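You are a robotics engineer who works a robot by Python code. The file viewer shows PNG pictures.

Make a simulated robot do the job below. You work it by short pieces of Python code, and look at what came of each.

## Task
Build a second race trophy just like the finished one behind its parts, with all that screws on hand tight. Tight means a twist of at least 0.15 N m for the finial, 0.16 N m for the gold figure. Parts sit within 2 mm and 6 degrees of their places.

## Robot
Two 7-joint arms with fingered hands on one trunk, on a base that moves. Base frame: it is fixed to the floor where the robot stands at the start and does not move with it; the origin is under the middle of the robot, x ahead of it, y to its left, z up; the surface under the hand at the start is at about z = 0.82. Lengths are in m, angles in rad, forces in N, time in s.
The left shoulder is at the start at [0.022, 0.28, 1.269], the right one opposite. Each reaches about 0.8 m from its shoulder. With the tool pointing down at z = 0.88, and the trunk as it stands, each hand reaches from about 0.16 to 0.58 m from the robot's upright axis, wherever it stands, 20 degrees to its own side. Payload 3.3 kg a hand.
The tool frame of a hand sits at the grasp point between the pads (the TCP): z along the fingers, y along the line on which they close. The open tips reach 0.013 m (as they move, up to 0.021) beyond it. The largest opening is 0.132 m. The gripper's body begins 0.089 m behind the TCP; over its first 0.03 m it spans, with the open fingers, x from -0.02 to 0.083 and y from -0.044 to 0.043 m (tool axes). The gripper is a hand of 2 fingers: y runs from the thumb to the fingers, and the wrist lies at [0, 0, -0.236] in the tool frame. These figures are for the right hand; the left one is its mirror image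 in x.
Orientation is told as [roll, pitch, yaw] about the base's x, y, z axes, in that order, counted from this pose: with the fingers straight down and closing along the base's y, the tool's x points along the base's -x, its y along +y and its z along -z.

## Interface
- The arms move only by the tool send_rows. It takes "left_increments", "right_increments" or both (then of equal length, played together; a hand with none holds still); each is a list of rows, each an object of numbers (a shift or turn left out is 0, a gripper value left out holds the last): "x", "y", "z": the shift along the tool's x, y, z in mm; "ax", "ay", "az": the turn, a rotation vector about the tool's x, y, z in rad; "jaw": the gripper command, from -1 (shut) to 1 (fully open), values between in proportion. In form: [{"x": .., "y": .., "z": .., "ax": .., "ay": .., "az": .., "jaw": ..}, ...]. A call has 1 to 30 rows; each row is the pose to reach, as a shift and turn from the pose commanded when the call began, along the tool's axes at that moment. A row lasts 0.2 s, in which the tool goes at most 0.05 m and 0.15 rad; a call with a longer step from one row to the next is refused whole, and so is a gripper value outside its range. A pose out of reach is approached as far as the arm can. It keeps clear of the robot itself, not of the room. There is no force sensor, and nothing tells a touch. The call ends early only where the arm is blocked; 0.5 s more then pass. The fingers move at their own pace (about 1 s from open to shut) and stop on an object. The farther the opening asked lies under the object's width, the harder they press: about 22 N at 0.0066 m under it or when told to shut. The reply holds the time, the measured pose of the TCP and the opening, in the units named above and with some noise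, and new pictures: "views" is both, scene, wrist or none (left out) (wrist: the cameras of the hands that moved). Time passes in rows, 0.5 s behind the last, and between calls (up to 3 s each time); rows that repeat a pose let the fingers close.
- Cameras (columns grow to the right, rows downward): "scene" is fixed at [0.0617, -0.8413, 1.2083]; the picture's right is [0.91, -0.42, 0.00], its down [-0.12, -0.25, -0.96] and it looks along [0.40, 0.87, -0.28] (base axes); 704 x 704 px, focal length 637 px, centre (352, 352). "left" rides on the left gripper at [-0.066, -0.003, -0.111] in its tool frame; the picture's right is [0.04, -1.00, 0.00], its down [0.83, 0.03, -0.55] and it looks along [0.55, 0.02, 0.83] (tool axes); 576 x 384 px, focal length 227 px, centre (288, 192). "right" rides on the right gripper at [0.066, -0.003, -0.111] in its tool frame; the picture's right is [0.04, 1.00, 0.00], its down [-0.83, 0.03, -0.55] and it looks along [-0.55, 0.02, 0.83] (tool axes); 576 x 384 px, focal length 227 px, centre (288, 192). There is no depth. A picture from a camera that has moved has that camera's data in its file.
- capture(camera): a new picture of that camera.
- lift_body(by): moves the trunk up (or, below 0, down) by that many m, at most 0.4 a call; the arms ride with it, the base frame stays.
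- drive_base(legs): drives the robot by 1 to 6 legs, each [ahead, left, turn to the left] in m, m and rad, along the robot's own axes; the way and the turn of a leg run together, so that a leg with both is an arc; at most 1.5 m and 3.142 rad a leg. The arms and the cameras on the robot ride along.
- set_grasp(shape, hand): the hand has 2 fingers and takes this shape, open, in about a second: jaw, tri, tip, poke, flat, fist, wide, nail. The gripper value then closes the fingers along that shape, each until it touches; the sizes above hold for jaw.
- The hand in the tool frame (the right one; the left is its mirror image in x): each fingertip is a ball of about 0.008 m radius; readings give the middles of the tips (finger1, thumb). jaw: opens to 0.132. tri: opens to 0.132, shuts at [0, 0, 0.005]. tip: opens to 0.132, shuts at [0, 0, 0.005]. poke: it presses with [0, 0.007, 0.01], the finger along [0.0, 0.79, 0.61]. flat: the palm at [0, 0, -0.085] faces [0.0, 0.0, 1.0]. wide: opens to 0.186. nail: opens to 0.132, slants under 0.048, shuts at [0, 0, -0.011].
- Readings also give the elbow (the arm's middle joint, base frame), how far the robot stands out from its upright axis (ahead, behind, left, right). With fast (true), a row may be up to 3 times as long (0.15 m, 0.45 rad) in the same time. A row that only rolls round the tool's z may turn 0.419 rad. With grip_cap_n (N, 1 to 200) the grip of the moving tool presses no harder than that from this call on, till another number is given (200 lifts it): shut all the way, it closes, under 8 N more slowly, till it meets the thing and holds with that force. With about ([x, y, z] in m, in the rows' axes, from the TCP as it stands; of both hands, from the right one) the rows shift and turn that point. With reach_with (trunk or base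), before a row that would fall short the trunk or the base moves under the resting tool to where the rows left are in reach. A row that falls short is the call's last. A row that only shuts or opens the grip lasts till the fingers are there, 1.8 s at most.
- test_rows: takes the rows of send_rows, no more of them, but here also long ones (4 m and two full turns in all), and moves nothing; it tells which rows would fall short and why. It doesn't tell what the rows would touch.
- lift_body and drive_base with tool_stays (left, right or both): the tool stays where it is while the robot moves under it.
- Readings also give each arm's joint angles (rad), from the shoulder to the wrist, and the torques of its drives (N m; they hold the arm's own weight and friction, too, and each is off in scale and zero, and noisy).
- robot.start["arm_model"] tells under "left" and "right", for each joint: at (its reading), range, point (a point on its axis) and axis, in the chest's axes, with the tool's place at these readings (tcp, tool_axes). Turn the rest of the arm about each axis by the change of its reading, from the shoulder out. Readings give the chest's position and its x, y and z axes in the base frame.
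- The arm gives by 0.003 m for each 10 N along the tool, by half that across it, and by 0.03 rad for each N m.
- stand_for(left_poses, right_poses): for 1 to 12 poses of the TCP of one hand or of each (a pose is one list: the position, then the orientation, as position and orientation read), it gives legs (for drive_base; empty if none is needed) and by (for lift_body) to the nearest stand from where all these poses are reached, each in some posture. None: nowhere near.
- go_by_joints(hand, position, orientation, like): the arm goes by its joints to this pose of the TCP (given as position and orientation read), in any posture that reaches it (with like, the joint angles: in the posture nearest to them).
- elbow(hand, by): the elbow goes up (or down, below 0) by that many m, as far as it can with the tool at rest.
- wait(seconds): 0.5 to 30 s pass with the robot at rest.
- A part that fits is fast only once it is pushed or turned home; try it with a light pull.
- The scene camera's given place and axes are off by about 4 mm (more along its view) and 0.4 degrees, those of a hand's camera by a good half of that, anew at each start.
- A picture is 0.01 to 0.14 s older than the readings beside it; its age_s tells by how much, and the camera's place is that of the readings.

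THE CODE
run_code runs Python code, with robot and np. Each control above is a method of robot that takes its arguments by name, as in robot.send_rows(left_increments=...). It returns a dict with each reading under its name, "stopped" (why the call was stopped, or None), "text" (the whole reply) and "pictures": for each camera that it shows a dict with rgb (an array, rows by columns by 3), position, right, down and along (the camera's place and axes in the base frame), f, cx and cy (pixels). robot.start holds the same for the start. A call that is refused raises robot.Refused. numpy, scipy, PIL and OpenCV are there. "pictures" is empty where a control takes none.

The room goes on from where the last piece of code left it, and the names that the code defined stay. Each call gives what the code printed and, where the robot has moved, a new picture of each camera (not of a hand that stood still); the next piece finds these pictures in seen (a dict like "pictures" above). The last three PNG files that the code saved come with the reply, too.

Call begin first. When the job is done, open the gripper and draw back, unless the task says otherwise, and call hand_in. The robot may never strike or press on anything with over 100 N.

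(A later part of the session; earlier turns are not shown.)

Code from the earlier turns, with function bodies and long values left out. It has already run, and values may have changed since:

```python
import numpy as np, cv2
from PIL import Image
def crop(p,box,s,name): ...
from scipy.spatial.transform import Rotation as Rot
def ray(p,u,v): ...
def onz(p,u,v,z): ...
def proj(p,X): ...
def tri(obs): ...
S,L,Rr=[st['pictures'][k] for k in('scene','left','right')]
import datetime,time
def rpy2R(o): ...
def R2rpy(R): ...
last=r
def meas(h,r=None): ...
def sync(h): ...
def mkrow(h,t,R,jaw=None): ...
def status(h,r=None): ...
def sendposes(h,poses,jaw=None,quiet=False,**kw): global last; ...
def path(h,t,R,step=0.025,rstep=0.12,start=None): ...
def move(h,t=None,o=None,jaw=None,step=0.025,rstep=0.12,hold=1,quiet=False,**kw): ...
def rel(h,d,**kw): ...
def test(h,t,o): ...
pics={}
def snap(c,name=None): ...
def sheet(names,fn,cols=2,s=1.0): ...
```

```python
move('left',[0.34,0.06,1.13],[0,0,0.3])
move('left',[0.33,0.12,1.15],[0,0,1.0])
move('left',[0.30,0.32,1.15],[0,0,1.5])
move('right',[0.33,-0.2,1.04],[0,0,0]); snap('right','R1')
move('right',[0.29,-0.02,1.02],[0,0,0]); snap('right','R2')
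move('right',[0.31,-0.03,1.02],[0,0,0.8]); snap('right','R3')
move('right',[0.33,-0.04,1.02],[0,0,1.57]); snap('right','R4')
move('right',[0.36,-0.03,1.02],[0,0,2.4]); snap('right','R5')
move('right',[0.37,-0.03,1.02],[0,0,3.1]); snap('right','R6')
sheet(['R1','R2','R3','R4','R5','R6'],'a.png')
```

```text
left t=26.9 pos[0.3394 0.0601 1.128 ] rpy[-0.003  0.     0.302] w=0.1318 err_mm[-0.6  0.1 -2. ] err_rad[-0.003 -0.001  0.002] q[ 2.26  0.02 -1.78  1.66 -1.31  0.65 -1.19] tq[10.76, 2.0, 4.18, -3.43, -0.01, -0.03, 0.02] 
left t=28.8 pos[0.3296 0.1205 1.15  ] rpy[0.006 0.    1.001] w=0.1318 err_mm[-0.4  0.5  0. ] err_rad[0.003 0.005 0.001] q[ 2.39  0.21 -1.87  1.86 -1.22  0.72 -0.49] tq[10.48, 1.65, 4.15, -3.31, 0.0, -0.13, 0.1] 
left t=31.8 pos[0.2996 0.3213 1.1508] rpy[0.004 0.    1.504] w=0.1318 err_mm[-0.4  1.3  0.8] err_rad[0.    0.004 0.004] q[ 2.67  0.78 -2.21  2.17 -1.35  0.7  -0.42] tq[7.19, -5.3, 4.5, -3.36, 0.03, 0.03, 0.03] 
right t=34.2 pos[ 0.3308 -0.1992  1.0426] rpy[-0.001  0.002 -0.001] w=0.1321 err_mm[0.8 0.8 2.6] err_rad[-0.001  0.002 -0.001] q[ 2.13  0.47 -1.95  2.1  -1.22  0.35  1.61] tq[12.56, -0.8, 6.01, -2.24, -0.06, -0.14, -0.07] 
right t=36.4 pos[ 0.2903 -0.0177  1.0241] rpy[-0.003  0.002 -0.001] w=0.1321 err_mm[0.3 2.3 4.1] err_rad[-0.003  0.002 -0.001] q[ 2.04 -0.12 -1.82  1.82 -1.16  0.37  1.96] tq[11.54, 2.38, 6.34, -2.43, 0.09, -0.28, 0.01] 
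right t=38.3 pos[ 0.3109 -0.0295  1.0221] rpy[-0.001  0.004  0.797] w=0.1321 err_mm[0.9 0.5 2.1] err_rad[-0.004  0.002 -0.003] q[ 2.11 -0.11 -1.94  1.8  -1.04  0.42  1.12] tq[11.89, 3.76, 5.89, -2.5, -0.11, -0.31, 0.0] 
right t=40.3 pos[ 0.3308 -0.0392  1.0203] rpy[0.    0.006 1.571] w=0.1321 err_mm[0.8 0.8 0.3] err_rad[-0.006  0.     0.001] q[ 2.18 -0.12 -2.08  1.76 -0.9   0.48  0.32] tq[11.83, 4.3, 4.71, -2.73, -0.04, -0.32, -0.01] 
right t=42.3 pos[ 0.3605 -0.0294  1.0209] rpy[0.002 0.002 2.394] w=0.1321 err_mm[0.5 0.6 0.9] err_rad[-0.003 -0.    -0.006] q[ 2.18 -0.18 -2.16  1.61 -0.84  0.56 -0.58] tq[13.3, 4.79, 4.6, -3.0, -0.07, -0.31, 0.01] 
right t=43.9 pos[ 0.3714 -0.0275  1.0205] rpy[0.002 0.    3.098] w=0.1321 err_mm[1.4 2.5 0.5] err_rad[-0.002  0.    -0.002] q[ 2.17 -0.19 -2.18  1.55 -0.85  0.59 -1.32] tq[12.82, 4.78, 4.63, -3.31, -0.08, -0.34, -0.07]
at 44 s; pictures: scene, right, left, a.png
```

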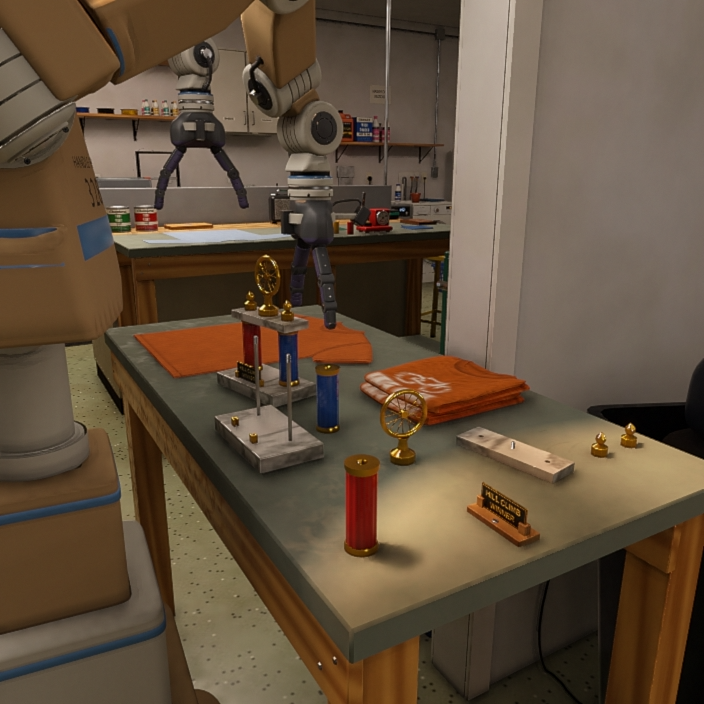

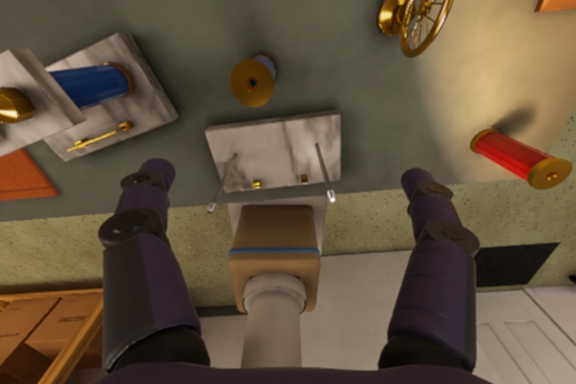

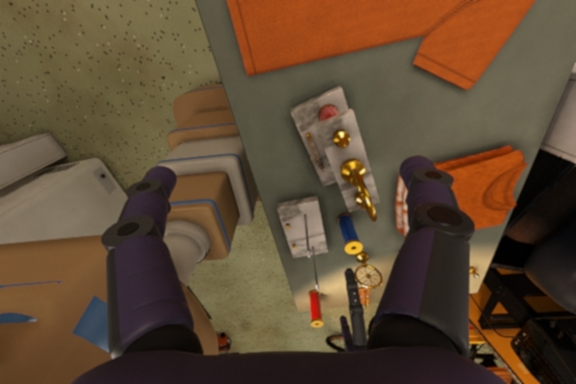

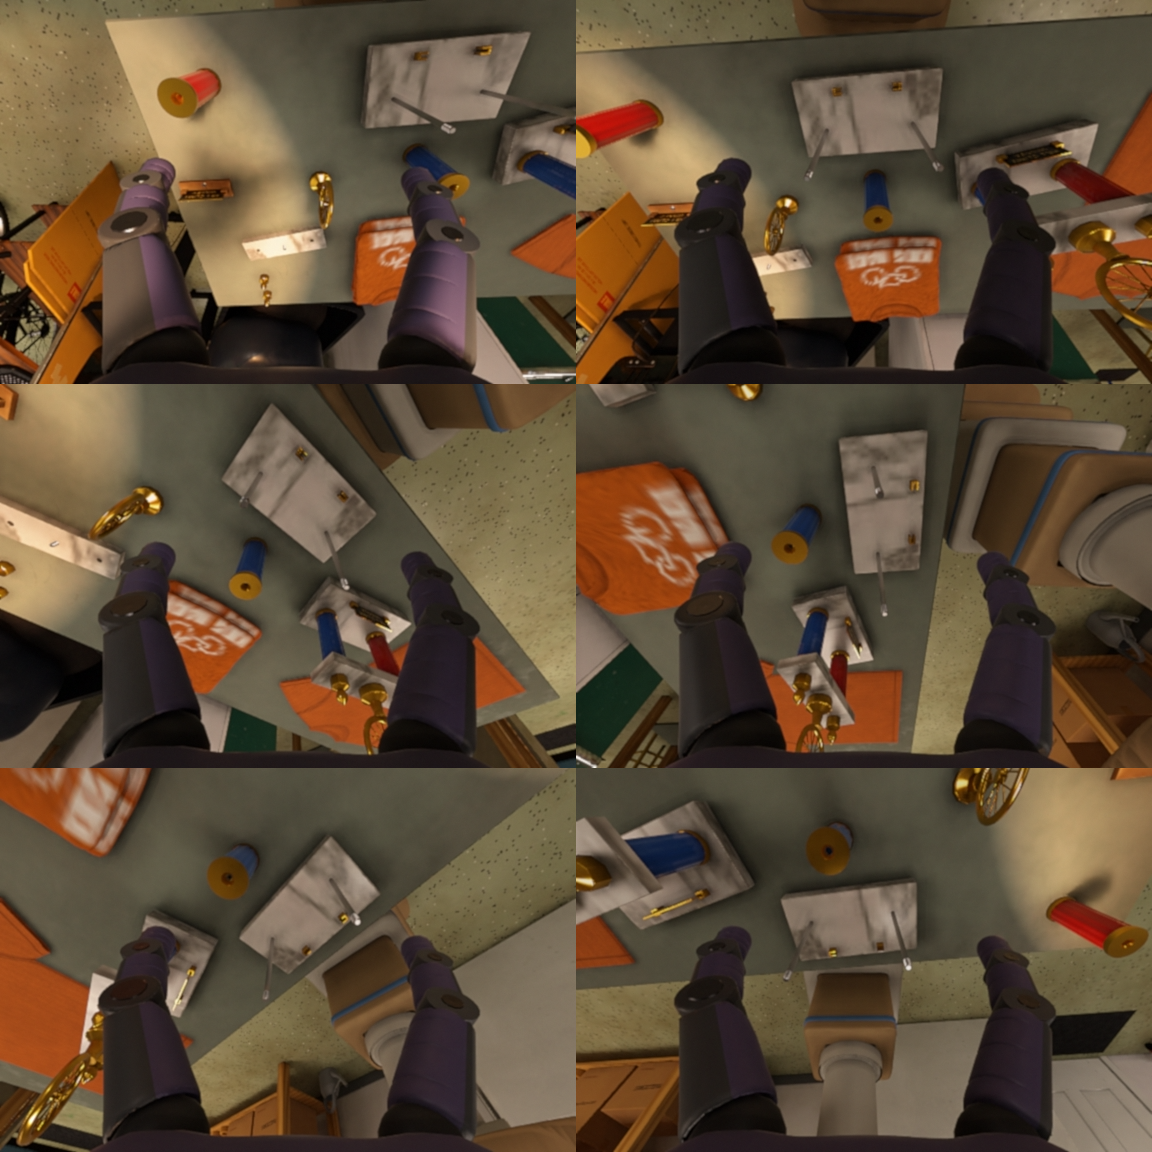

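```python
from scipy.ndimage import map_coordinates, gaussian_filter
from scipy.optimize import least_squares
from PIL import ImageDraw
cal={'left':np.zeros(6),'right':np.zeros(6),'scene':np.zeros(6)}
def camof(p,c=None,e=None):
    # corrected camera dict
    M=np.array([p['right'],p['down'],p['along']],float).T
    U,_,Vt=np.linalg.svd(M); M=U@Vt
    c=cal[p['cam']] if c is None else c
    pos=np.array(p['position'],float)+M@c[:3]; M=M@Rot.from_rotvec(c[3:6]).as_matrix()
    e=p.get('e') if e is None else e
    if e is not None:
        pos=pos+e[:3]; M=Rot.from_rotvec(e[3:]).as_matrix()@M
    return dict(position=pos,right=M[:,0],down=M[:,1],along=M[:,2],f=p['f'],cx=p['cx']-0.5,cy=p['cy']-0.5)
def Rz(a): return Rot.from_rotvec([0,0,a]).as_matrix()
def seg(P,Q,n=12,m=0.08):
    s=np.linspace(m,1-m,n)[:,None]; P=np.array(P,float);Q=np.array(Q,float)
    return P+(Q-P)*s, np.tile((Q-P)/np.linalg.norm(Q-P),(n,1))
def circ(C,r,n=24,R=np.eye(3),a0=0,a1=2*np.pi):
    a=a0+(a1-a0)*(np.arange(n)+.5)/n
    return np.array(C)+r*np.stack([np.cos(a),np.sin(a),0*a],1)@R.T, np.stack([-np.sin(a),np.cos(a),0*a],1)@R.T
def cyl(cam,P,Q,r,n=10,m=0.1):
    X,T=seg(P,Q,n,m); ax=T[0]; v=cam['position']-X; v-=np.outer(v@ax,ax); d=np.linalg.norm(v,axis=1)[:,None]; v/=d
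    w=np.cross(ax,v); c=np.minimum(r/d,0.99); s=np.sqrt(1-c*c)
    return np.vstack([X+r*(c*v+s*w),X+r*(c*v-s*w)]),np.vstack([T,T])
def view(p,box,s,pts=None,lines=None,gain=1.0,grid=0):
    a=np.clip(np.asarray(p['rgb']).astype(float)*gain,0,255).astype(np.uint8)
    im=Image.fromarray(a).crop(box); im=im.resize((int(im.width*s),int(im.height*s)),Image.BICUBIC); d=ImageDraw.Draw(im)
    f=lambda q:((q[0]+.5-box[0])*s,(q[1]+.5-box[1])*s)
    if grid:
        for u in range(-(-box[0]//grid)*grid,box[2],grid):
            x=f((u,0))[0]; d.line([x,0,x,8],fill='white'); d.text((x+2,8),str(u),fill='white')
            for v in range(-(-box[1]//grid)*grid,box[3],grid):
                y=f((0,v))[1]; d.point([(x,y),(x+1,y),(x,y+1),(x+1,y+1)],fill='white')
        for v in range(-(-box[1]//grid)*grid,box[3],grid):
            y=f((0,v))[1]; d.line([0,y,8,y],fill='white'); d.text((10,y-5),str(v),fill='white')
    for col,P in (pts or []):
        for q in np.atleast_2d(P):
            x,y=f(q); d.ellipse([x-1.2,y-1.2,x+1.2,y+1.2],fill=col)
    for col,P in (lines or []):
        d.line([f(q) for q in P],fill=col)
    return im
def tile(ims,fn,cols=2):
    w=max(i.width for i in ims);h=max(i.height for i in ims);rows=(len(ims)+cols-1)//cols
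    o=Image.new('RGB',(w*cols,h*rows))
    for i,im in enumerate(ims): o.paste(im,(w*(i%cols),h*(i//cols)))
    o.save(fn)
def around(p,X,hw,hh=None):
    u,v=proj(camof(p),X); hh=hh or hw
    return (int(u-hw),int(v-hh),int(u+hw),int(v+hh))
ims=[view(pics[n],around(pics[n],[0.32,-0.01,0.87],95,80),3.4,grid=20) for n in ['R2','R3','R4','R6']]
tile(ims,'a.png')
ims=[view(pics[n],around(pics[n],[0.32,-0.01,0.87],95,80),3.4,grid=20) for n in ['L5','L6','L7','L9']]
tile(ims,'b.png')
```

```text
at 44 s; pictures: a.png, b.png
```

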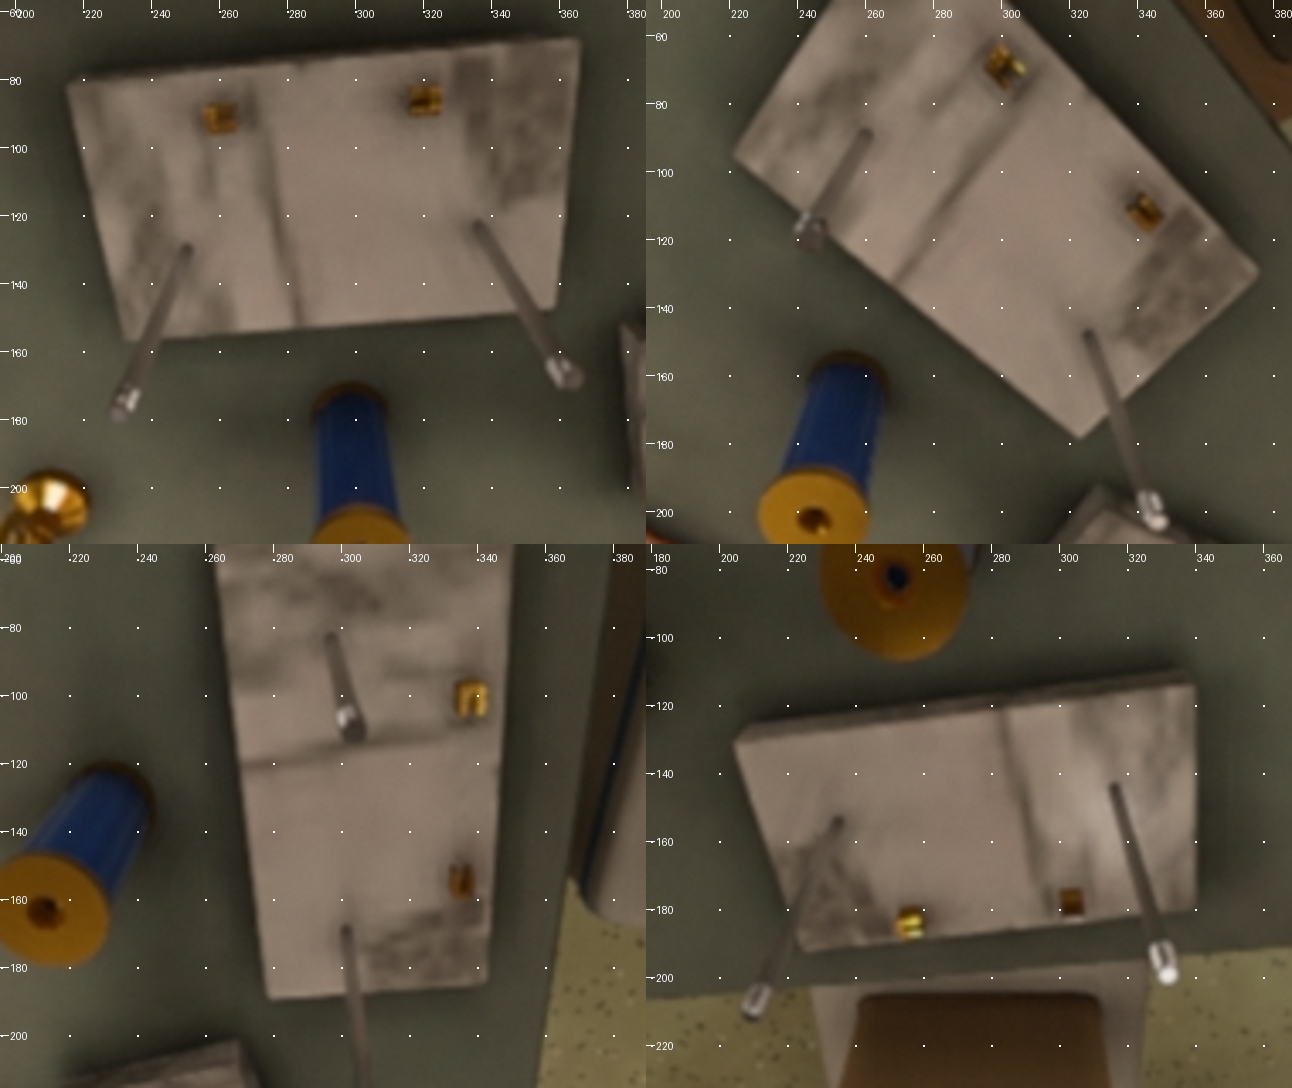

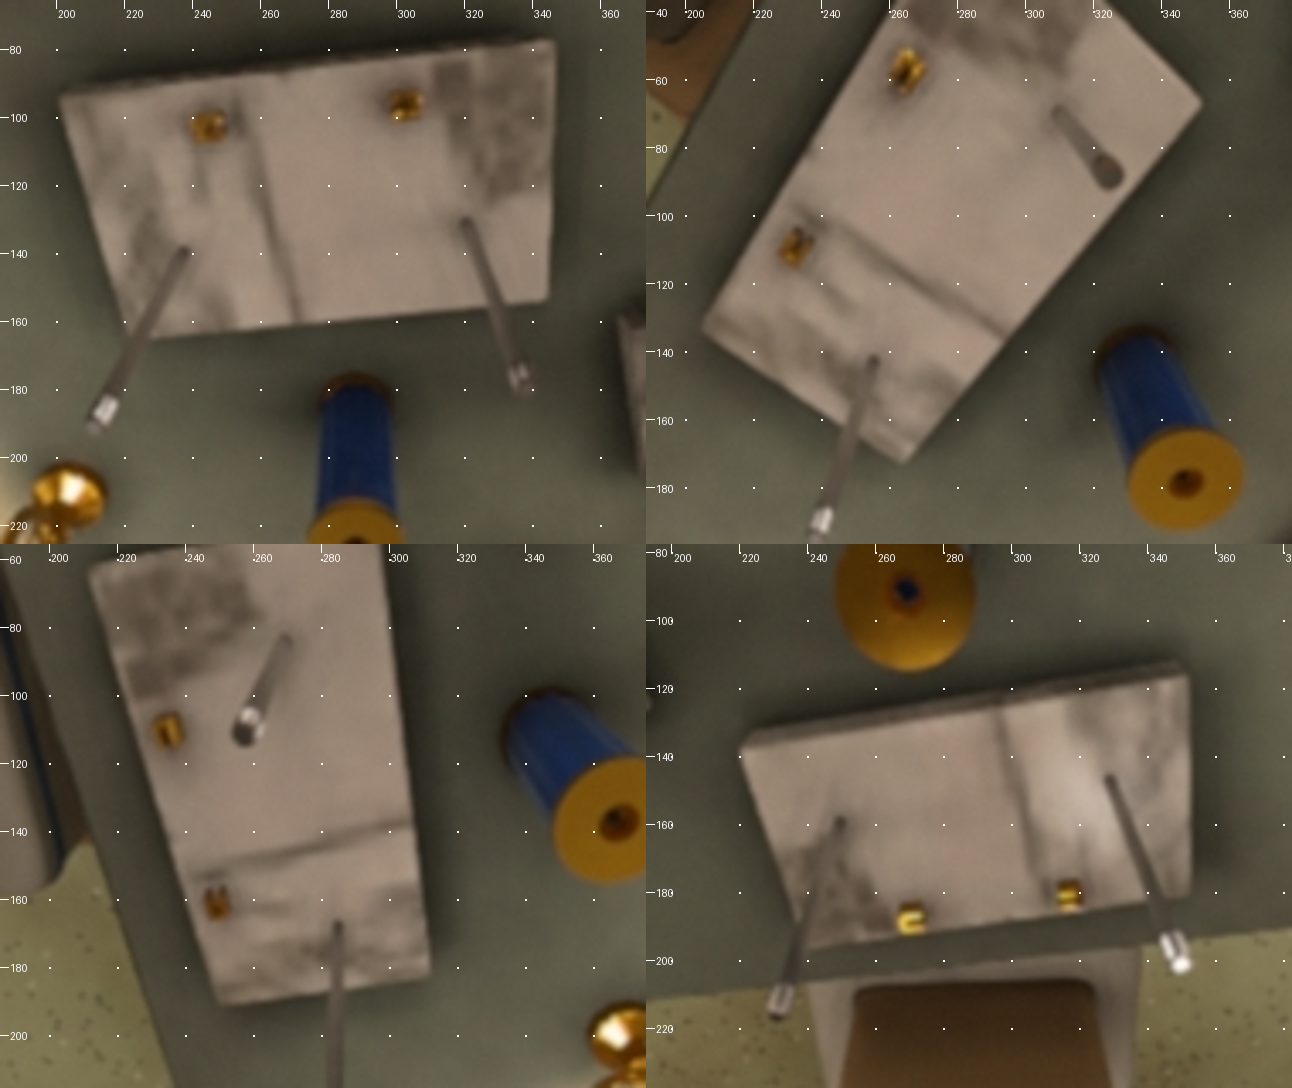

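```python
def prep(p):
    if 'lin' not in p:
        a=np.asarray(p['rgb']).astype(float)/255
        p['lin']=np.stack([gaussian_filter(a[...,i],0.5) for i in range(3)],-1)
    return p['lin']
def fmask(cam):
    m=Image.new('L',(576,384),0);d=ImageDraw.Draw(m)
    if cam!='scene':
        d.polygon([(140,152),(182,152),(182,260),(215,345),(360,345),(392,260),(395,150),(440,150),(485,230),(485,345),(576,384),(0,384),(95,345),(95,220)],fill=1)
    return np.asarray(m)
FM={c:fmask(c) for c in('left','right')}
def edges(p,cam,X,T,w=2.5,minq=0.03,mask=True):
    img=prep(p); uv=proj(cam,X); t=proj(cam,X+T*1e-4)-uv; t/=np.linalg.norm(t,axis=1)[:,None]+1e-12; n=np.stack([-t[:,1],t[:,0]],1)
    s=np.arange(-w-1,w+1.01,0.25); H,W=img.shape[:2]
    prof=0
    for k in(-0.8,0,0.8):
        P=uv[:,None]+n[:,None]*s[None,:,None]+k*t[:,None]
        prof=prof+np.stack([map_coordinates(img[...,c],[P[...,1],P[...,0]],order=3,mode='nearest',prefilter=False) for c in range(3)],-1)/3
    g=np.linalg.norm(prof[:,4:]-prof[:,:-4],axis=2); sg=s[2:-2]
    i=np.argmax(g,1); ok=(i>0)&(i<len(sg)-1); i=np.clip(i,1,len(sg)-2); k=np.arange(len(i))
    a,b,c=g[k,i-1],g[k,i],g[k,i+1]; off=sg[i]+0.25*0.5*(a-c)/(a-2*b+c-1e-12)
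    ok&=(b>minq)&(uv[:,0]>4)&(uv[:,0]<W-5)&(uv[:,1]>4)&(uv[:,1]<H-5)&((X-cam['position'])@cam['along']>0.02)
    if mask and p['cam']!='scene':
        ok&=FM[p['cam']][np.clip(uv[:,1],0,383).astype(int),np.clip(uv[:,0],0,575).astype(int)]==0
    return uv+n*off[:,None],n,ok,b
G=dict(bx=0.3045,by=-0.012,ba=0.112,bL=0.17,bW=0.094,bz=0.844,rx=0.012,rs=0.055,rr=0.0025,ux=0.4068,uy=0.003,cz=0.92,cr=0.017,ex=0.3175,ey=-0.3065)
def B(g,x,y,z=0): return np.array([g['bx'],g['by'],g['bz']])+Rz(g['ba'])@np.array([x,y,z])
def model(g,cam,name):
    out=[];a,b=g['bW']/2,g['bL']/2
    cs=[B(g,-a,-b),B(g,-a,b),B(g,a,b),B(g,a,-b)]
    for i in range(4): out.append(seg(cs[i],cs[(i+1)%4],14 if i%2==0 else 9))
    for sgn in(-1,1): out.append(cyl(cam,B(g,g['rx'],sgn*g['rs'],0.01),B(g,g['rx'],sgn*g['rs'],0.11),g['rr'],8))
    out.append(circ([g['ux'],g['uy'],g['cz']],g['cr'],20)); out.append(circ([g['ex'],g['ey'],g['cz']],g['cr'],20))
    X=np.vstack([o[0] for o in out]);T=np.vstack([o[1] for o in out])
    # drop cap edges that face the camera (side wall next to them)
    keep=np.ones(len(X),bool)
    for j,C in((len(X)-40,[g['ux'],g['uy'],g['cz']]),(len(X)-20,[g['ex'],g['ey'],g['cz']])):
        nn=X[j:j+20]-C; v=cam['position']-X[j:j+20]; keep[j:j+20]=np.sum(nn*v,1)/np.linalg.norm(nn,axis=1)/np.linalg.norm(v,axis=1)<0.03
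    return X,T,keep
def fit(names,G,free,model,calfree=(),pe=(0.0004,0.0012),ws=(4,2.5,1.5,1.5),verbose=True,mask=True,minq=0.03,prior=None):
    G=dict(G); G0=dict(G)
    for w in ws:
        obs=[]
        for n in names:
            p=pics[n];cam=camof(p);X,T,keep=model(G,cam,n);m,nn,ok,q=edges(p,cam,X,T,w,minq,mask);obs.append((m,nn,ok&keep))
        pn=[n for n in names if pics[n]['cam']!='scene'] if pe else []
        x0=np.concatenate([[G[k] for k in free]]+[cal[c] for c in calfree]+[pics[n].get('e',np.zeros(6)) for n in pn])
        def un(x):
            g=dict(G);g.update(zip(free,x));i=len(free);cc=dict(cal)
            for c in calfree: cc[c]=x[i:i+6];i+=6
            ee={}
            for n in pn: ee[n]=x[i:i+6];i+=6
            return g,cc,ee
        def res(x,split=False):
            g,cc,ee=un(x);r=[]
            for n,(m,nn,ok) in zip(names,obs):
                p=pics[n];cam=camof(p,cc[p['cam']],ee.get(n));X,T,_=model(g,cam,n)
                r.append(np.sum((proj(cam,X)-m)*nn,1)[ok])
            if split: return r
            r=np.concatenate(r)/0.3; r=np.sign(r)*np.sqrt(2*np.log1p(r*r/2))*0.6
            pr=[cc[c]/np.array([.003]*3+[.005]*3)/(1.7 if c=='scene' else 1) for c in calfree]+[ee[n]/np.array([pe[0]]*3+[pe[1]]*3) for n in pn]
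            if prior: pr.append(np.array([(g[k]-G0[k])/s for k,s in prior.items()]))
            return np.concatenate([r]+pr)
        so=least_squares(res,x0,x_scale=0.001,diff_step=None,max_nfev=15)
        G,cc,ee=un(so.x)
        for c in calfree: cal[c]=cc[c].copy()
        for n in pn: pics[n]['e']=ee[n].copy()
    rr=res(so.x,True)
    try: sd=np.sqrt(np.diag(np.linalg.inv(so.jac.T@so.jac)))
    except: sd=np.zeros(len(x0))
    if verbose:
        print({k:(round(float(G[k]),4),round(float(s),4)) for k,s in zip(free,sd)})
        for c in calfree: print(c,cal[c]*1000)
        for n,r in zip(names,rr): print(n,len(r),'med',round(float(np.median(abs(r))),2) if len(r) else None,np.round(pics[n].get('e',np.zeros(6))*1000,1))
    return G
def showfit(n,G,model,box,s,w=1.5,mask=True,gain=1.0,minq=0.03,det=True):
    p=pics[n];cam=camof(p);X,T,keep=model(G,cam,n);m,nn,ok,q=edges(p,cam,X,T,w,minq,mask)
    return view(p,box,s,pts=[('cyan',proj(cam,X)[keep])]+([('red',m[ok&keep])] if det else []),gain=gain)
t0=time.time()
names=['R1','R2','R3','R4','R5','R6','L5','L6','L7','L8','L9','S0']
G=fit(names,G,list(G),model,('left','right','scene'),pe=None,ws=(4,3))
G=fit(names,G,list(G),model,('left','right','scene'),ws=(2,1.5))
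print(time.time()-t0)
tile([showfit(n,G,model,around(pics[n],[0.33,-0.01,0.87],95,80),3.4) for n in ['R2','R4','L9','S0']],'a.png')
```

```text
{'bx': (0.3033, 0.0001), 'by': (-0.0115, 0.0001), 'ba': (0.123, 0.0011), 'bL': (0.1742, 0.0002), 'bW': (0.0965, 0.0001), 'bz': (0.841, 0.002), 'rx': (0.0122, 0.0001), 'rs': (0.0548, 0.0001), 'rr': (0.0025, 0.0), 'ux': (0.4059, 0.0002), 'uy': (0.0036, 0.0001), 'cz': (0.9198, 0.002), 'cr': (0.0181, 0.0001), 'ex': (0.3171, 0.0002), 'ey': (-0.307, 0.0003)}
left [0.2877 0.9277 0.5826 5.5421 2.9225 0.8794]
right [-0.6807 -0.791   2.5214  1.7291  0.6401 -1.8093]
scene [ -1.0857  -3.3781  -5.8131  -3.3725  -1.4099 -11.5402]
R1 84 med 0.09 [0. 0. 0. 0. 0. 0.]
R2 83 med 0.51 [0. 0. 0. 0. 0. 0.]
R3 87 med 0.34 [0. 0. 0. 0. 0. 0.]
R4 83 med 0.35 [0. 0. 0. 0. 0. 0.]
R5 87 med 0.51 [0. 0. 0. 0. 0. 0.]
R6 86 med 0.52 [0. 0. 0. 0. 0. 0.]
L5 79 med 0.32 [0. 0. 0. 0. 0. 0.]
L6 80 med 0.4 [0. 0. 0. 0. 0. 0.]
L7 89 med 0.29 [0. 0. 0. 0. 0. 0.]
L8 84 med 0.49 [0. 0. 0. 0. 0. 0.]
L9 86 med 0.99 [0. 0. 0. 0. 0. 0.]
S0 88 med 0.19 [0. 0. 0. 0. 0. 0.]
{'bx': (0.3033, 0.0002), 'by': (-0.0118, 0.0002), 'ba': (0.1189, 0.0022), 'bL': (0.1743, 0.0005), 'bW': (0.0961, 0.0003), 'bz': (0.8425, 0.0022), 'rx': (0.0121, 0.0001), 'rs': (0.0552, 0.0002), 'rr': (0.0026, 0.0), 'ux': (0.4064, 0.0003), 'uy': (0.0033, 0.0003), 'cz': (0.9197, 0.0021), 'cr': (0.0182, 0.0001), 'ex': (0.3163, 0.0006), 'ey': (-0.3072, 0.0008)}
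left [0.517  1.3431 0.568  5.0813 0.7367 0.825 ]
right [-0.9089 -0.3629  1.3423  2.2342  0.4352  1.9938]
scene [-2.3011 -1.4987 -4.4246 -1.2396  0.5685 -5.8376]
R1 84 med 0.12 [ 0.  -0.  -0.6 -0.7  0.6  0. ]
R2 84 med 0.13 [ 0.5 -0.7  0.  -1.9 -1.  -0.8]
R3 86 med 0.13 [ 0.4 -0.1  0.  -0.5 -1.3  0. ]
R4 84 med 0.11 [-0.1 -0.5 -0.1 -1.3  0.7 -0.4]
R5 80 med 0.16 [-0.7 -0.2 -0.2 -0.7  1.3  0.5]
R6 87 med 0.18 [ 0.6 -0.4  0.8 -1.8 -0.2  0.6]
L5 81 med 0.15 [ 0.   0.2 -0.1  0.1  0.3  0.3]
L6 81 med 0.15 [ 0.2  0.6  0.4  0.3 -0.5  0.6]
L7 86 med 0.14 [ 0.1  0.3 -0.3  1.1 -0.4  0.4]
L8 83 med 0.18 [-0.4  0.1 -0.1  0.4  0.1 -0.5]
L9 85 med 0.11 [-0.5  0.5  0.1  0.7  1.2 -0.7]
S0 88 med 0.2 [0. 0. 0. 0. 0. 0.]
37.376248598098755
at 44 s; pictures: a.png
```

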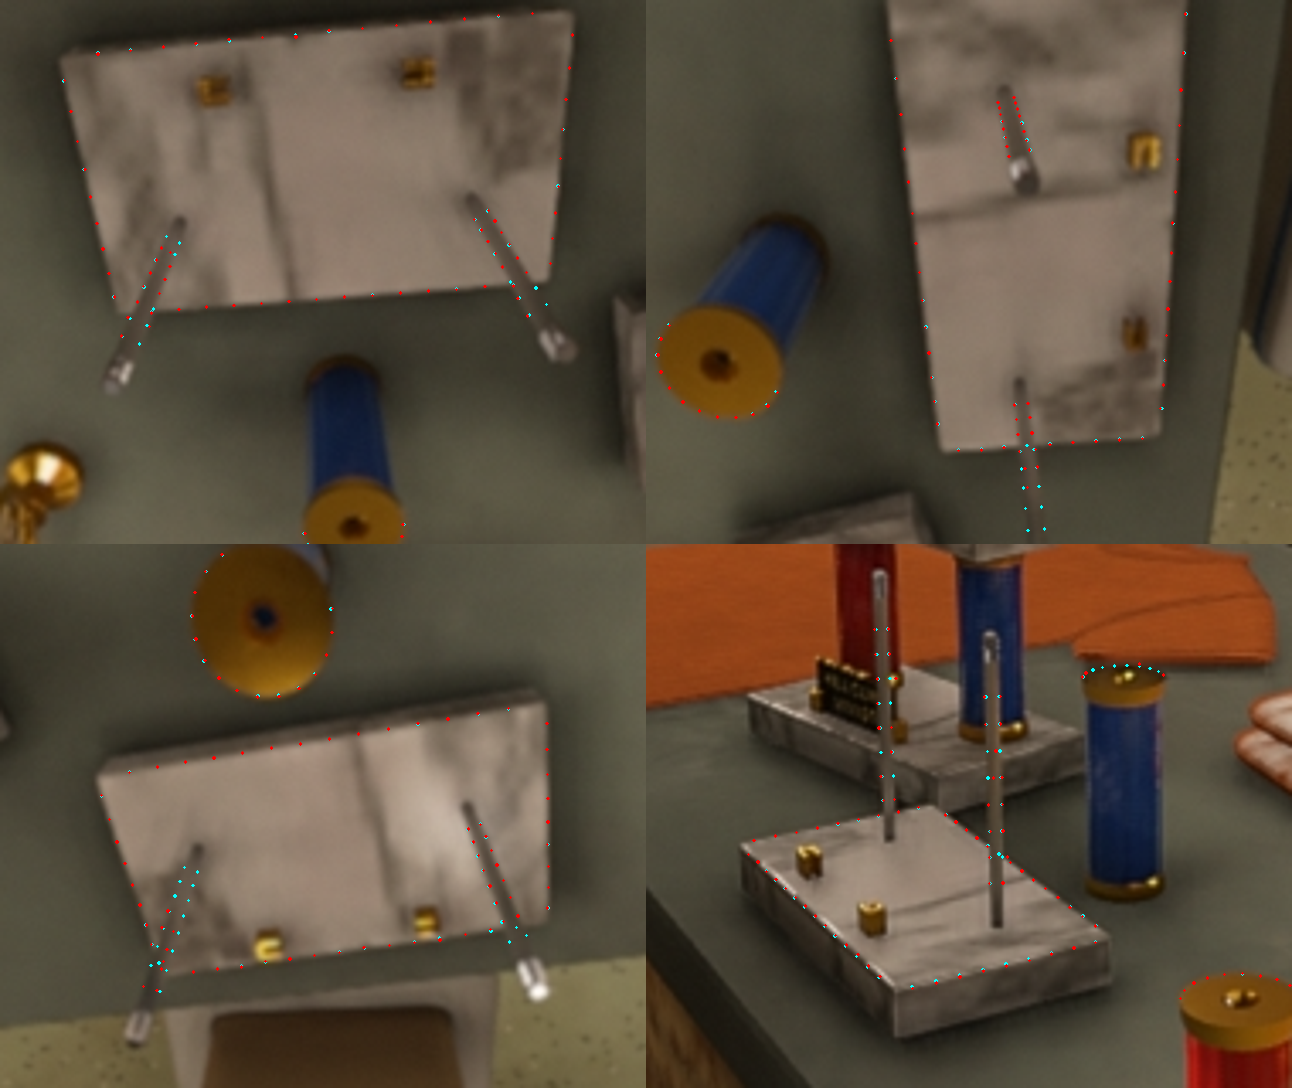

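```python
move('right',[0.36,-0.10,1.03],[0,0,1.57])
move('right',[0.40,-0.25,1.0],[0,0,0.8])
print(test('right',[0.476,-0.331,0.85],[0,0,1.57]))
print(test('right',[0.45,-0.331,0.90],[0,0,0]))
print(test('right',[0.60,-0.2,0.83],[0,0,1.57]))
print(last['text'])
```

```text
right t=47.0 pos[ 0.3616 -0.098   1.0299] rpy[0.    0.006 1.568] w=0.1321 err_mm[ 1.6  2.  -0.1] err_rad[-0.006  0.    -0.002] q[ 2.06  0.12 -1.94  1.77 -1.18  0.4   0.08] tq[13.2, 0.76, 5.73, -2.69, 0.04, -0.19, -0.07] 
right t=49.1 pos[ 0.3982 -0.2498  1.0024] rpy[-0.004  0.002  0.794] w=0.1321 err_mm[-1.8  0.2  2.4] err_rad[-0.004 -0.001 -0.006] q[ 2.01  0.51 -2.08  1.79 -1.21  0.29  0.45] tq[13.25, -1.89, 6.63, -2.08, -0.24, -0.22, -0.02] 
every row is in reach
right fingertips at the last pose, as now bent (base frame): [[0.402, -0.331, 0.846], [0.55, -0.331, 0.847]]
every row is in reach
right fingertips at the last pose, as now bent (base frame): [[0.45, -0.257, 0.896], [0.45, -0.405, 0.896]]
right hand would fall short: row 5, 6 (row 5: joint 3 at its end (1 is at the shoulder); short by 0.046 m and 0.122 rad; the last pose is in reach with the trunk moved by -0.3 m; with reach_with the robot looks for a place from which the rows are in reach)
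right fingertips at the last pose, as now bent (base frame): [[0.526, -0.2, 0.826], [0.674, -0.2, 0.827]]
time_s: 49.1
left_position: [0.2991, 0.3198, 1.1504]
left_orientation: [0.004, 0.0, 1.504]
left_gripper_width: 0.1318
left_shape: jaw
left_fingertips: [[0.0009, 0.0744, 0.0051], [-0.0001, -0.0751, 0.005]]
left_joint angles: [2.663, 0.785, -2.203, 2.178, -1.347, 0.698, -0.408]
left_joint torques: [7.8, -5.31, 4.44, -3.56, -0.07, 0.01, 0.0]
left_elbow: [0.1429, 0.4711, 1.4567]
right_position: [0.3982, -0.2498, 1.0024]
right_orientation: [-0.004, 0.002, 0.794]
right_gripper_width: 0.1321
right_shape: jaw
right_fingertips: [[0.0003, 0.0737, 0.0055], [-0.0013, -0.0738, 0.0048]]
right_joint angles: [2.007, 0.513, -2.08, 1.794, -1.208, 0.29, 0.447]
right_joint torques: [13.25, -1.89, 6.63, -2.08, -0.24, -0.22, -0.02]
right_elbow: [0.2712, -0.4018, 1.3667]
right joints allow a turn about the tool's z of: [2.618, -3.491]
trunk travel left (down, up): [-0.55, 0.211]
robot x, y, heading: [0.0008, 0.0018, 0.003]
stands out: [0.465, 0.28, 0.543, 0.471]
chest position: [0.0067, 0.001, 1.2692]
chest axes: [[0.9999, 0.0, -0.0138], [0.0, 1.0, -0.0005], [0.0138, 0.0004, 0.9999]]
at 49 s; pictures: scene, right
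```

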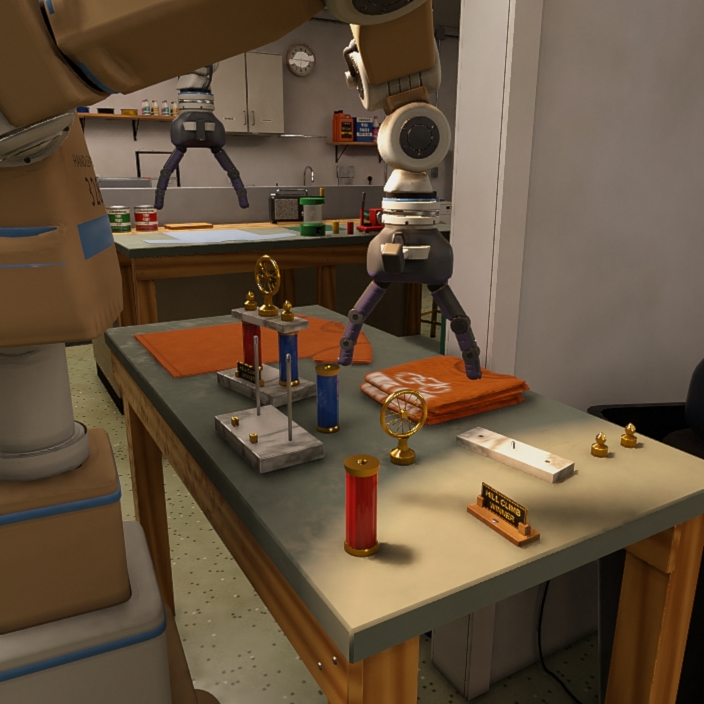

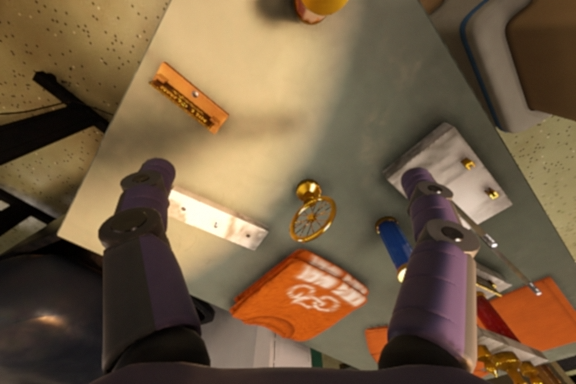

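```python
snap('right','R7')
move('right',[0.44,-0.33,0.96],[0,0,0.0])
move('right',[0.44,-0.33,0.89],[0,0,0.0]); snap('right','P1')
move('right',[0.465,-0.34,0.89],[0,0,0.8]); snap('right','P2')
move('right',[0.476,-0.335,0.89],[0,0,1.57]); snap('right','P3')
tile([view(pics[n],around(pics[n],[0.476,-0.331,0.845],75,60),4.3,grid=20) for n in ['P1','P2','P3']]+[view(pics['S0'],(460,470,550,550),6.4,grid=20)],'a.png')
```

```text
right t=51.0 pos[ 0.4406 -0.3309  0.9606] rpy[-0.001  0.002 -0.006] w=0.1321 err_mm[ 0.6 -0.9  0.6] err_rad[-0.001  0.002 -0.006] q[ 1.86  0.62 -2.09  1.49 -1.23  0.25  0.86] tq[15.2, -2.54, 6.32, -1.85, 0.0, -0.31, 0.0] 
right t=52.2 pos[ 0.4401 -0.3298  0.8912] rpy[ 0.     0.001 -0.002] w=0.1321 err_mm[0.1 0.2 1.2] err_rad[ 0.     0.001 -0.002] q[ 1.7   0.59 -2.14  1.41 -1.09  0.17  0.84] tq[15.49, -0.96, 6.03, -1.61, 0.04, -0.31, 0.02] 
right t=54.2 pos[ 0.4655 -0.3399  0.8924] rpy[0.    0.002 0.797] w=0.1321 err_mm[0.5 0.1 2.4] err_rad[-0.001  0.001 -0.003] q[ 1.72  0.52 -2.21  1.25 -1.06  0.28 -0.03] tq[15.21, -2.19, 5.17, -2.38, 0.02, -0.13, -0.03] 
right t=56.4 pos[ 0.4767 -0.3342  0.891 ] rpy[-0.003  0.005  1.567] w=0.1321 err_mm[0.7 0.8 1. ] err_rad[-0.005 -0.003 -0.003] q[ 1.72  0.48 -2.21  1.19 -1.06  0.31 -0.81] tq[15.99, -0.93, 5.27, -2.26, 0.02, -0.26, 0.0]
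at 56 s; pictures: scene, right, a.png
```

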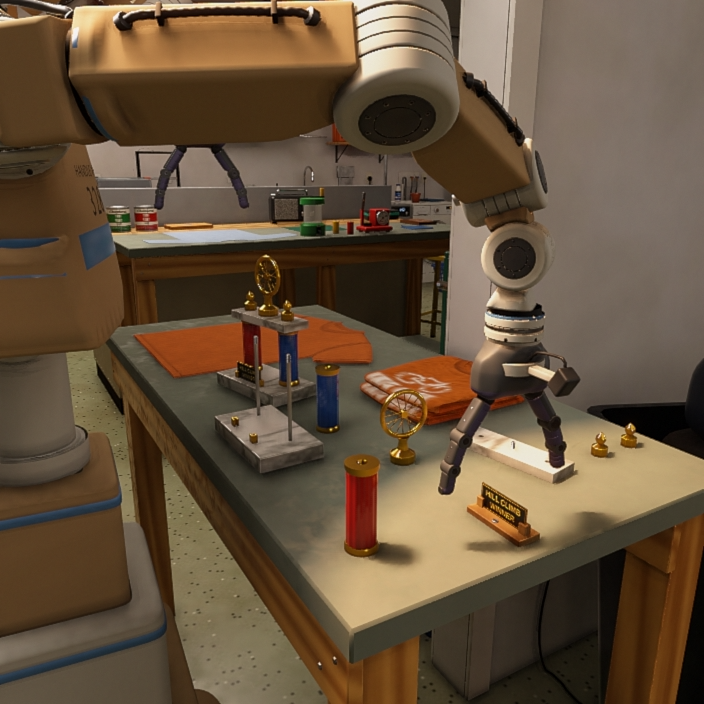

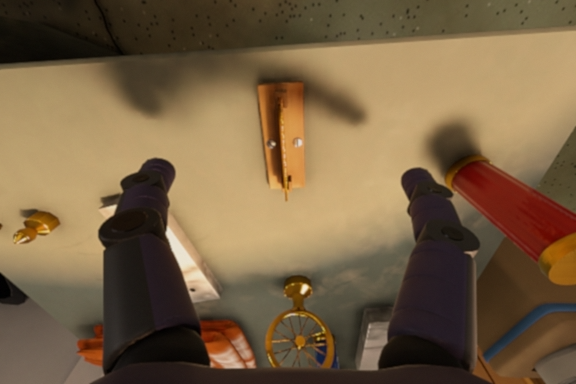

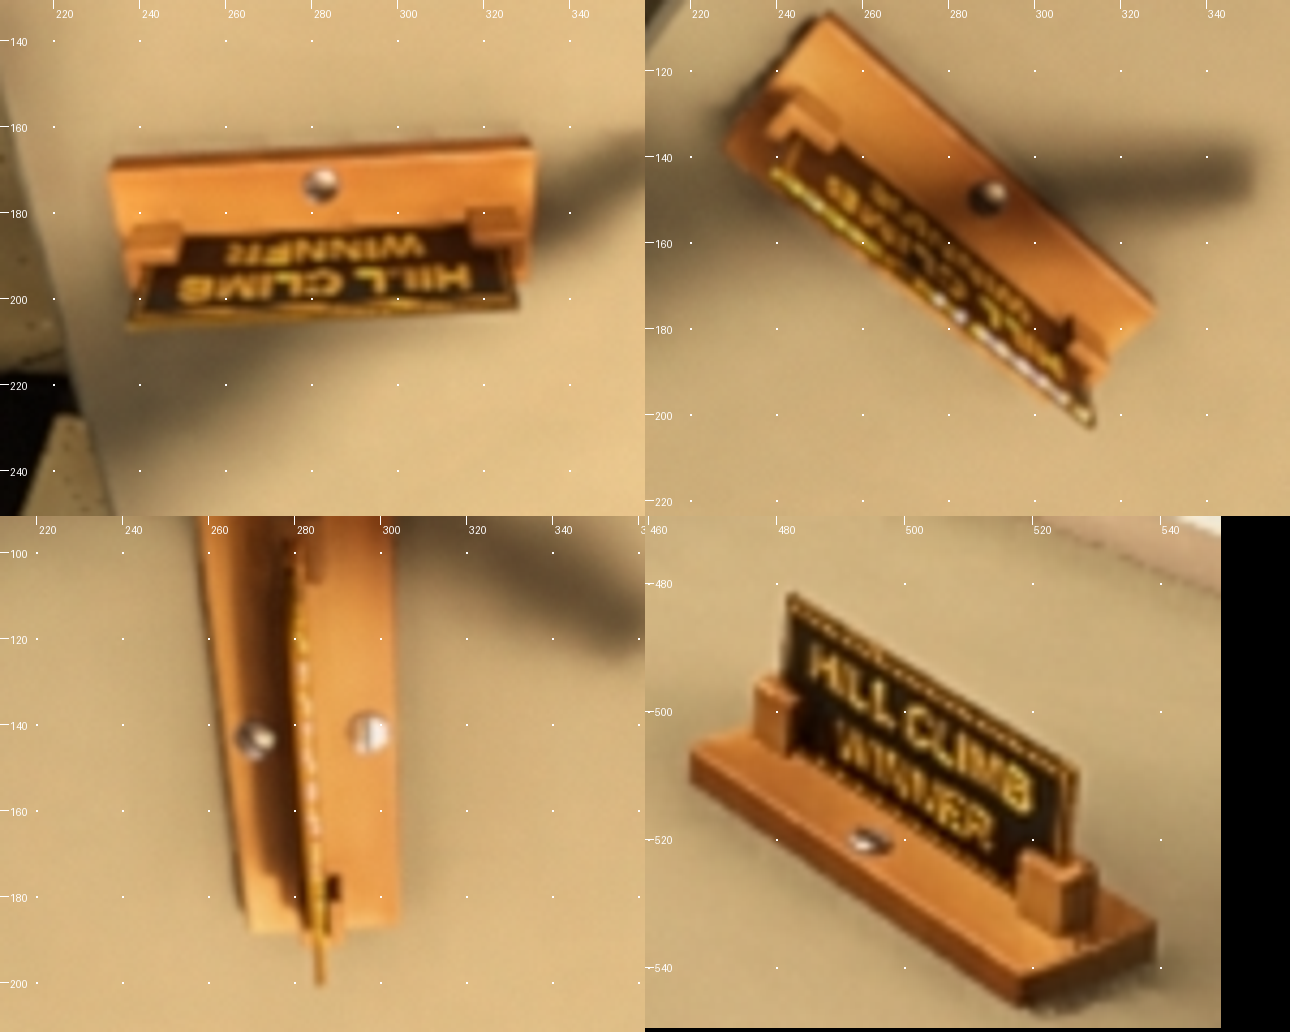

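```python
def T3(*obs):
    X,r=tri([(camof(pics[n]),u,v) for n,u,v in obs]); print(X,r); return X
pa=T3(('P1',237.2,206.3),('P2',238.3,143.7),('S0',526.5,509))
pb=T3(('P1',328.2,201.5),('P2',314,202.5),('P3',285.7,200.3),('S0',482.2,481.7))
print(np.linalg.norm(pa-pb),np.arctan2(*(pb-pa)[1::-1])-np.pi/2,(pa+pb)/2)
print(onz(camof(pics['P3']),280.3,108,pa[2]),onz(camof(pics['P3']),285.7,200.3,pa[2]))
T3(('P1',282,173.5),('P2',289,149.5),('P3',297.3,142),('S0',494.5,520.3))
T3(('P1',233,170),('P2',252,107.3),('S0',518,542))
def goldc(n,X,hw=8):
    p=pics[n];u,v=proj(camof(p),X);a=np.asarray(p['rgb']).astype(float)
    u0,v0=int(round(u)),int(round(v));w=a[v0-hw:v0+hw+1,u0-hw:u0+hw+1]
    s=(w[...,0]+w[...,1]-2*w[...,2])/(w.sum(-1)+20);s=np.clip((s-0.22)/0.25,0,1)
    yy,xx=np.mgrid[-hw:hw+1,-hw:hw+1]
    return n,u0+(s*xx).sum()/s.sum(),v0+(s*yy).sum()/s.sum()
H=[]
for sg in(-1,1):
    X=T3(*[goldc(n,B(G,-0.03,sg*0.034,0.005),9 if n!='S0' else 7) for n in names]);H.append(X)
    print('local',Rz(-G['ba'])@(X-B(G,0,0)))
tile([view(pics[n],around(pics[n],H[k],12),11,grid=5) for k in(0,1) for n in ['R2','R4','L7','L6','S0']],'a.png',5)
```

```text
[ 0.4845 -0.3675  0.8569] [[0.0, 1.3], [0.2, -0.6], [-0.5, 0.4]]
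[ 0.4767 -0.2967  0.8574] [[-0.8, 1.1], [-0.1, -1.0], [-1.0, 0.4], [-1.2, 0.0]]
0.07131048076642386 0.10905574736473 [ 0.4806 -0.3321  0.8572]
[ 0.4814 -0.3652  0.8569] [ 0.476  -0.2967  0.8569]
[ 0.4693 -0.3333  0.8286] [[-0.5, 1.3], [0.5, -1.4], [-1.3, -0.0], [-1.3, -0.1]]
[ 0.4693 -0.3755  0.8252] [[0.2, 1.4], [-0.4, -0.8], [-0.9, 0.4]]
[ 0.2735 -0.0503  0.8497] [[-0.2, -0.2], [0.1, -0.2], [-0.2, 0.2], [-0.5, -0.8], [-0.3, -0.1], [0.3, 0.6], [0.1, -0.2], [0.3, -0.5], [-0.1, -0.6], [0.0, 0.1], [0.4, -0.1], [-0.0, -0.6]]
local [-0.0341 -0.0347  0.0072]
[0.2653 0.0183 0.8505] [[0.6, -0.5], [-0.2, -0.1], [0.2, -0.1], [0.0, -0.5], [-0.2, 0.2], [-0.1, 0.1], [0.1, -0.2], [-0.1, 0.2], [-0.2, -0.3], [0.2, -0.2], [0.3, -0.7], [0.1, -0.5]]
local [-0.0341  0.0345  0.008 ]
at 56 s; pictures: a.png
```

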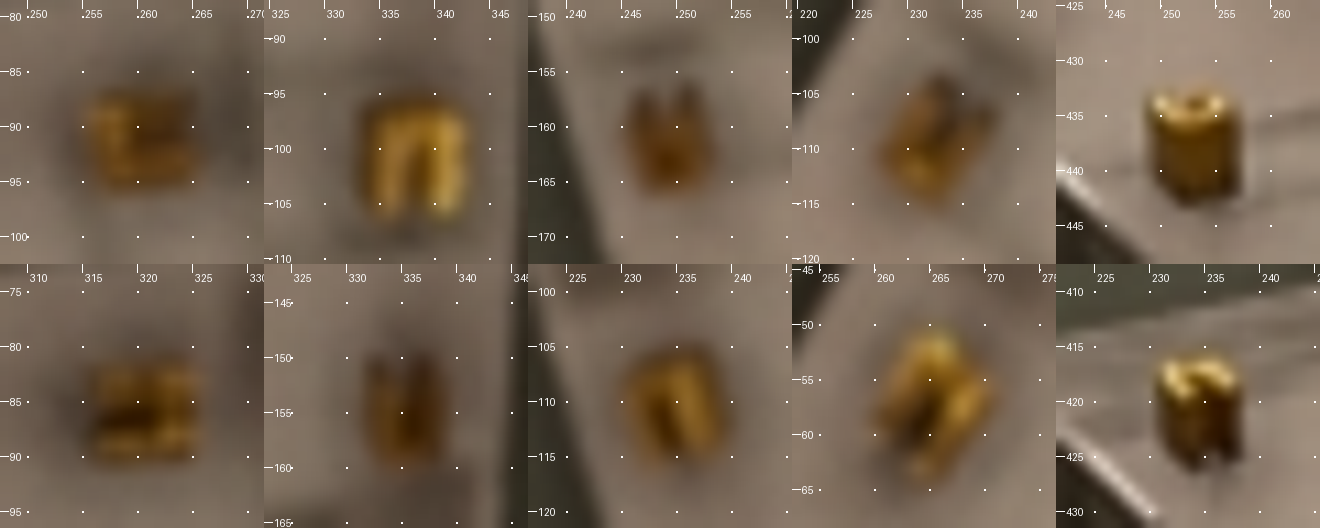

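```python
move('right',[0.4795,-0.332,0.90],[0,0,np.pi/2+0.09])
ims=[];ims2=[]
for j in(-0.5,-0.8,-1):
    move('right',jaw=j,hold=4); print(last['right_fingertips'])
    s=snap('scene');p=snap('right','J%.1f'%j)
    ims.append(view(s,(450,380,570,520),3.5));ims2.append(view(p,(218,110,358,273),3,gain=1.4))
tile(ims+ims2,'a.png',3)
```

```text
right t=57.1 pos[ 0.48   -0.3319  0.9015] rpy[-0.004  0.001  1.661] w=0.1321 err_mm[0.5 0.1 1.5] err_rad[-0.001 -0.004  0.   ] q[ 1.73  0.48 -2.17  1.18 -1.11  0.31 -0.93] tq[15.7, -2.09, 5.02, -2.48, -0.1, -0.16, 0.01] 
right t=60.1 pos[ 0.4798 -0.3317  0.9013] rpy[-0.003  0.004  1.658] w=0.0325 err_mm[0.3 0.3 1.3] err_rad[-0.004 -0.003 -0.003] q[ 1.73  0.48 -2.17  1.18 -1.11  0.31 -0.93] tq[16.03, -1.41, 5.14, -2.32, 0.02, -0.25, -0.04] 
[[0.0008, 0.0239, 0.0048], [0.0003, -0.0244, 0.0058]]
right t=61.9 pos[ 0.4798 -0.3317  0.9012] rpy[-0.003  0.004  1.658] w=0.0144 err_mm[0.3 0.3 1.2] err_rad[-0.004 -0.003 -0.003] q[ 1.73  0.48 -2.17  1.18 -1.11  0.31 -0.93] tq[16.1, -1.49, 5.19, -2.37, 0.01, -0.25, -0.03] 
[[-0.0002, 0.014, 0.0054], [0.0, -0.0149, 0.0053]]
right t=63.5 pos[ 0.4798 -0.3318  0.9012] rpy[-0.003  0.004  1.658] w=0.0001 err_mm[0.3 0.2 1.2] err_rad[-0.004 -0.003 -0.003] q[ 1.73  0.48 -2.17  1.18 -1.11  0.31 -0.93] tq[16.1, -1.6, 5.1, -2.43, -0.03, -0.23, -0.03] 
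[[-0.0005, 0.0073, 0.0049], [-0.0004, -0.003, 0.0044]]
at 64 s; pictures: scene, right, a.png
```

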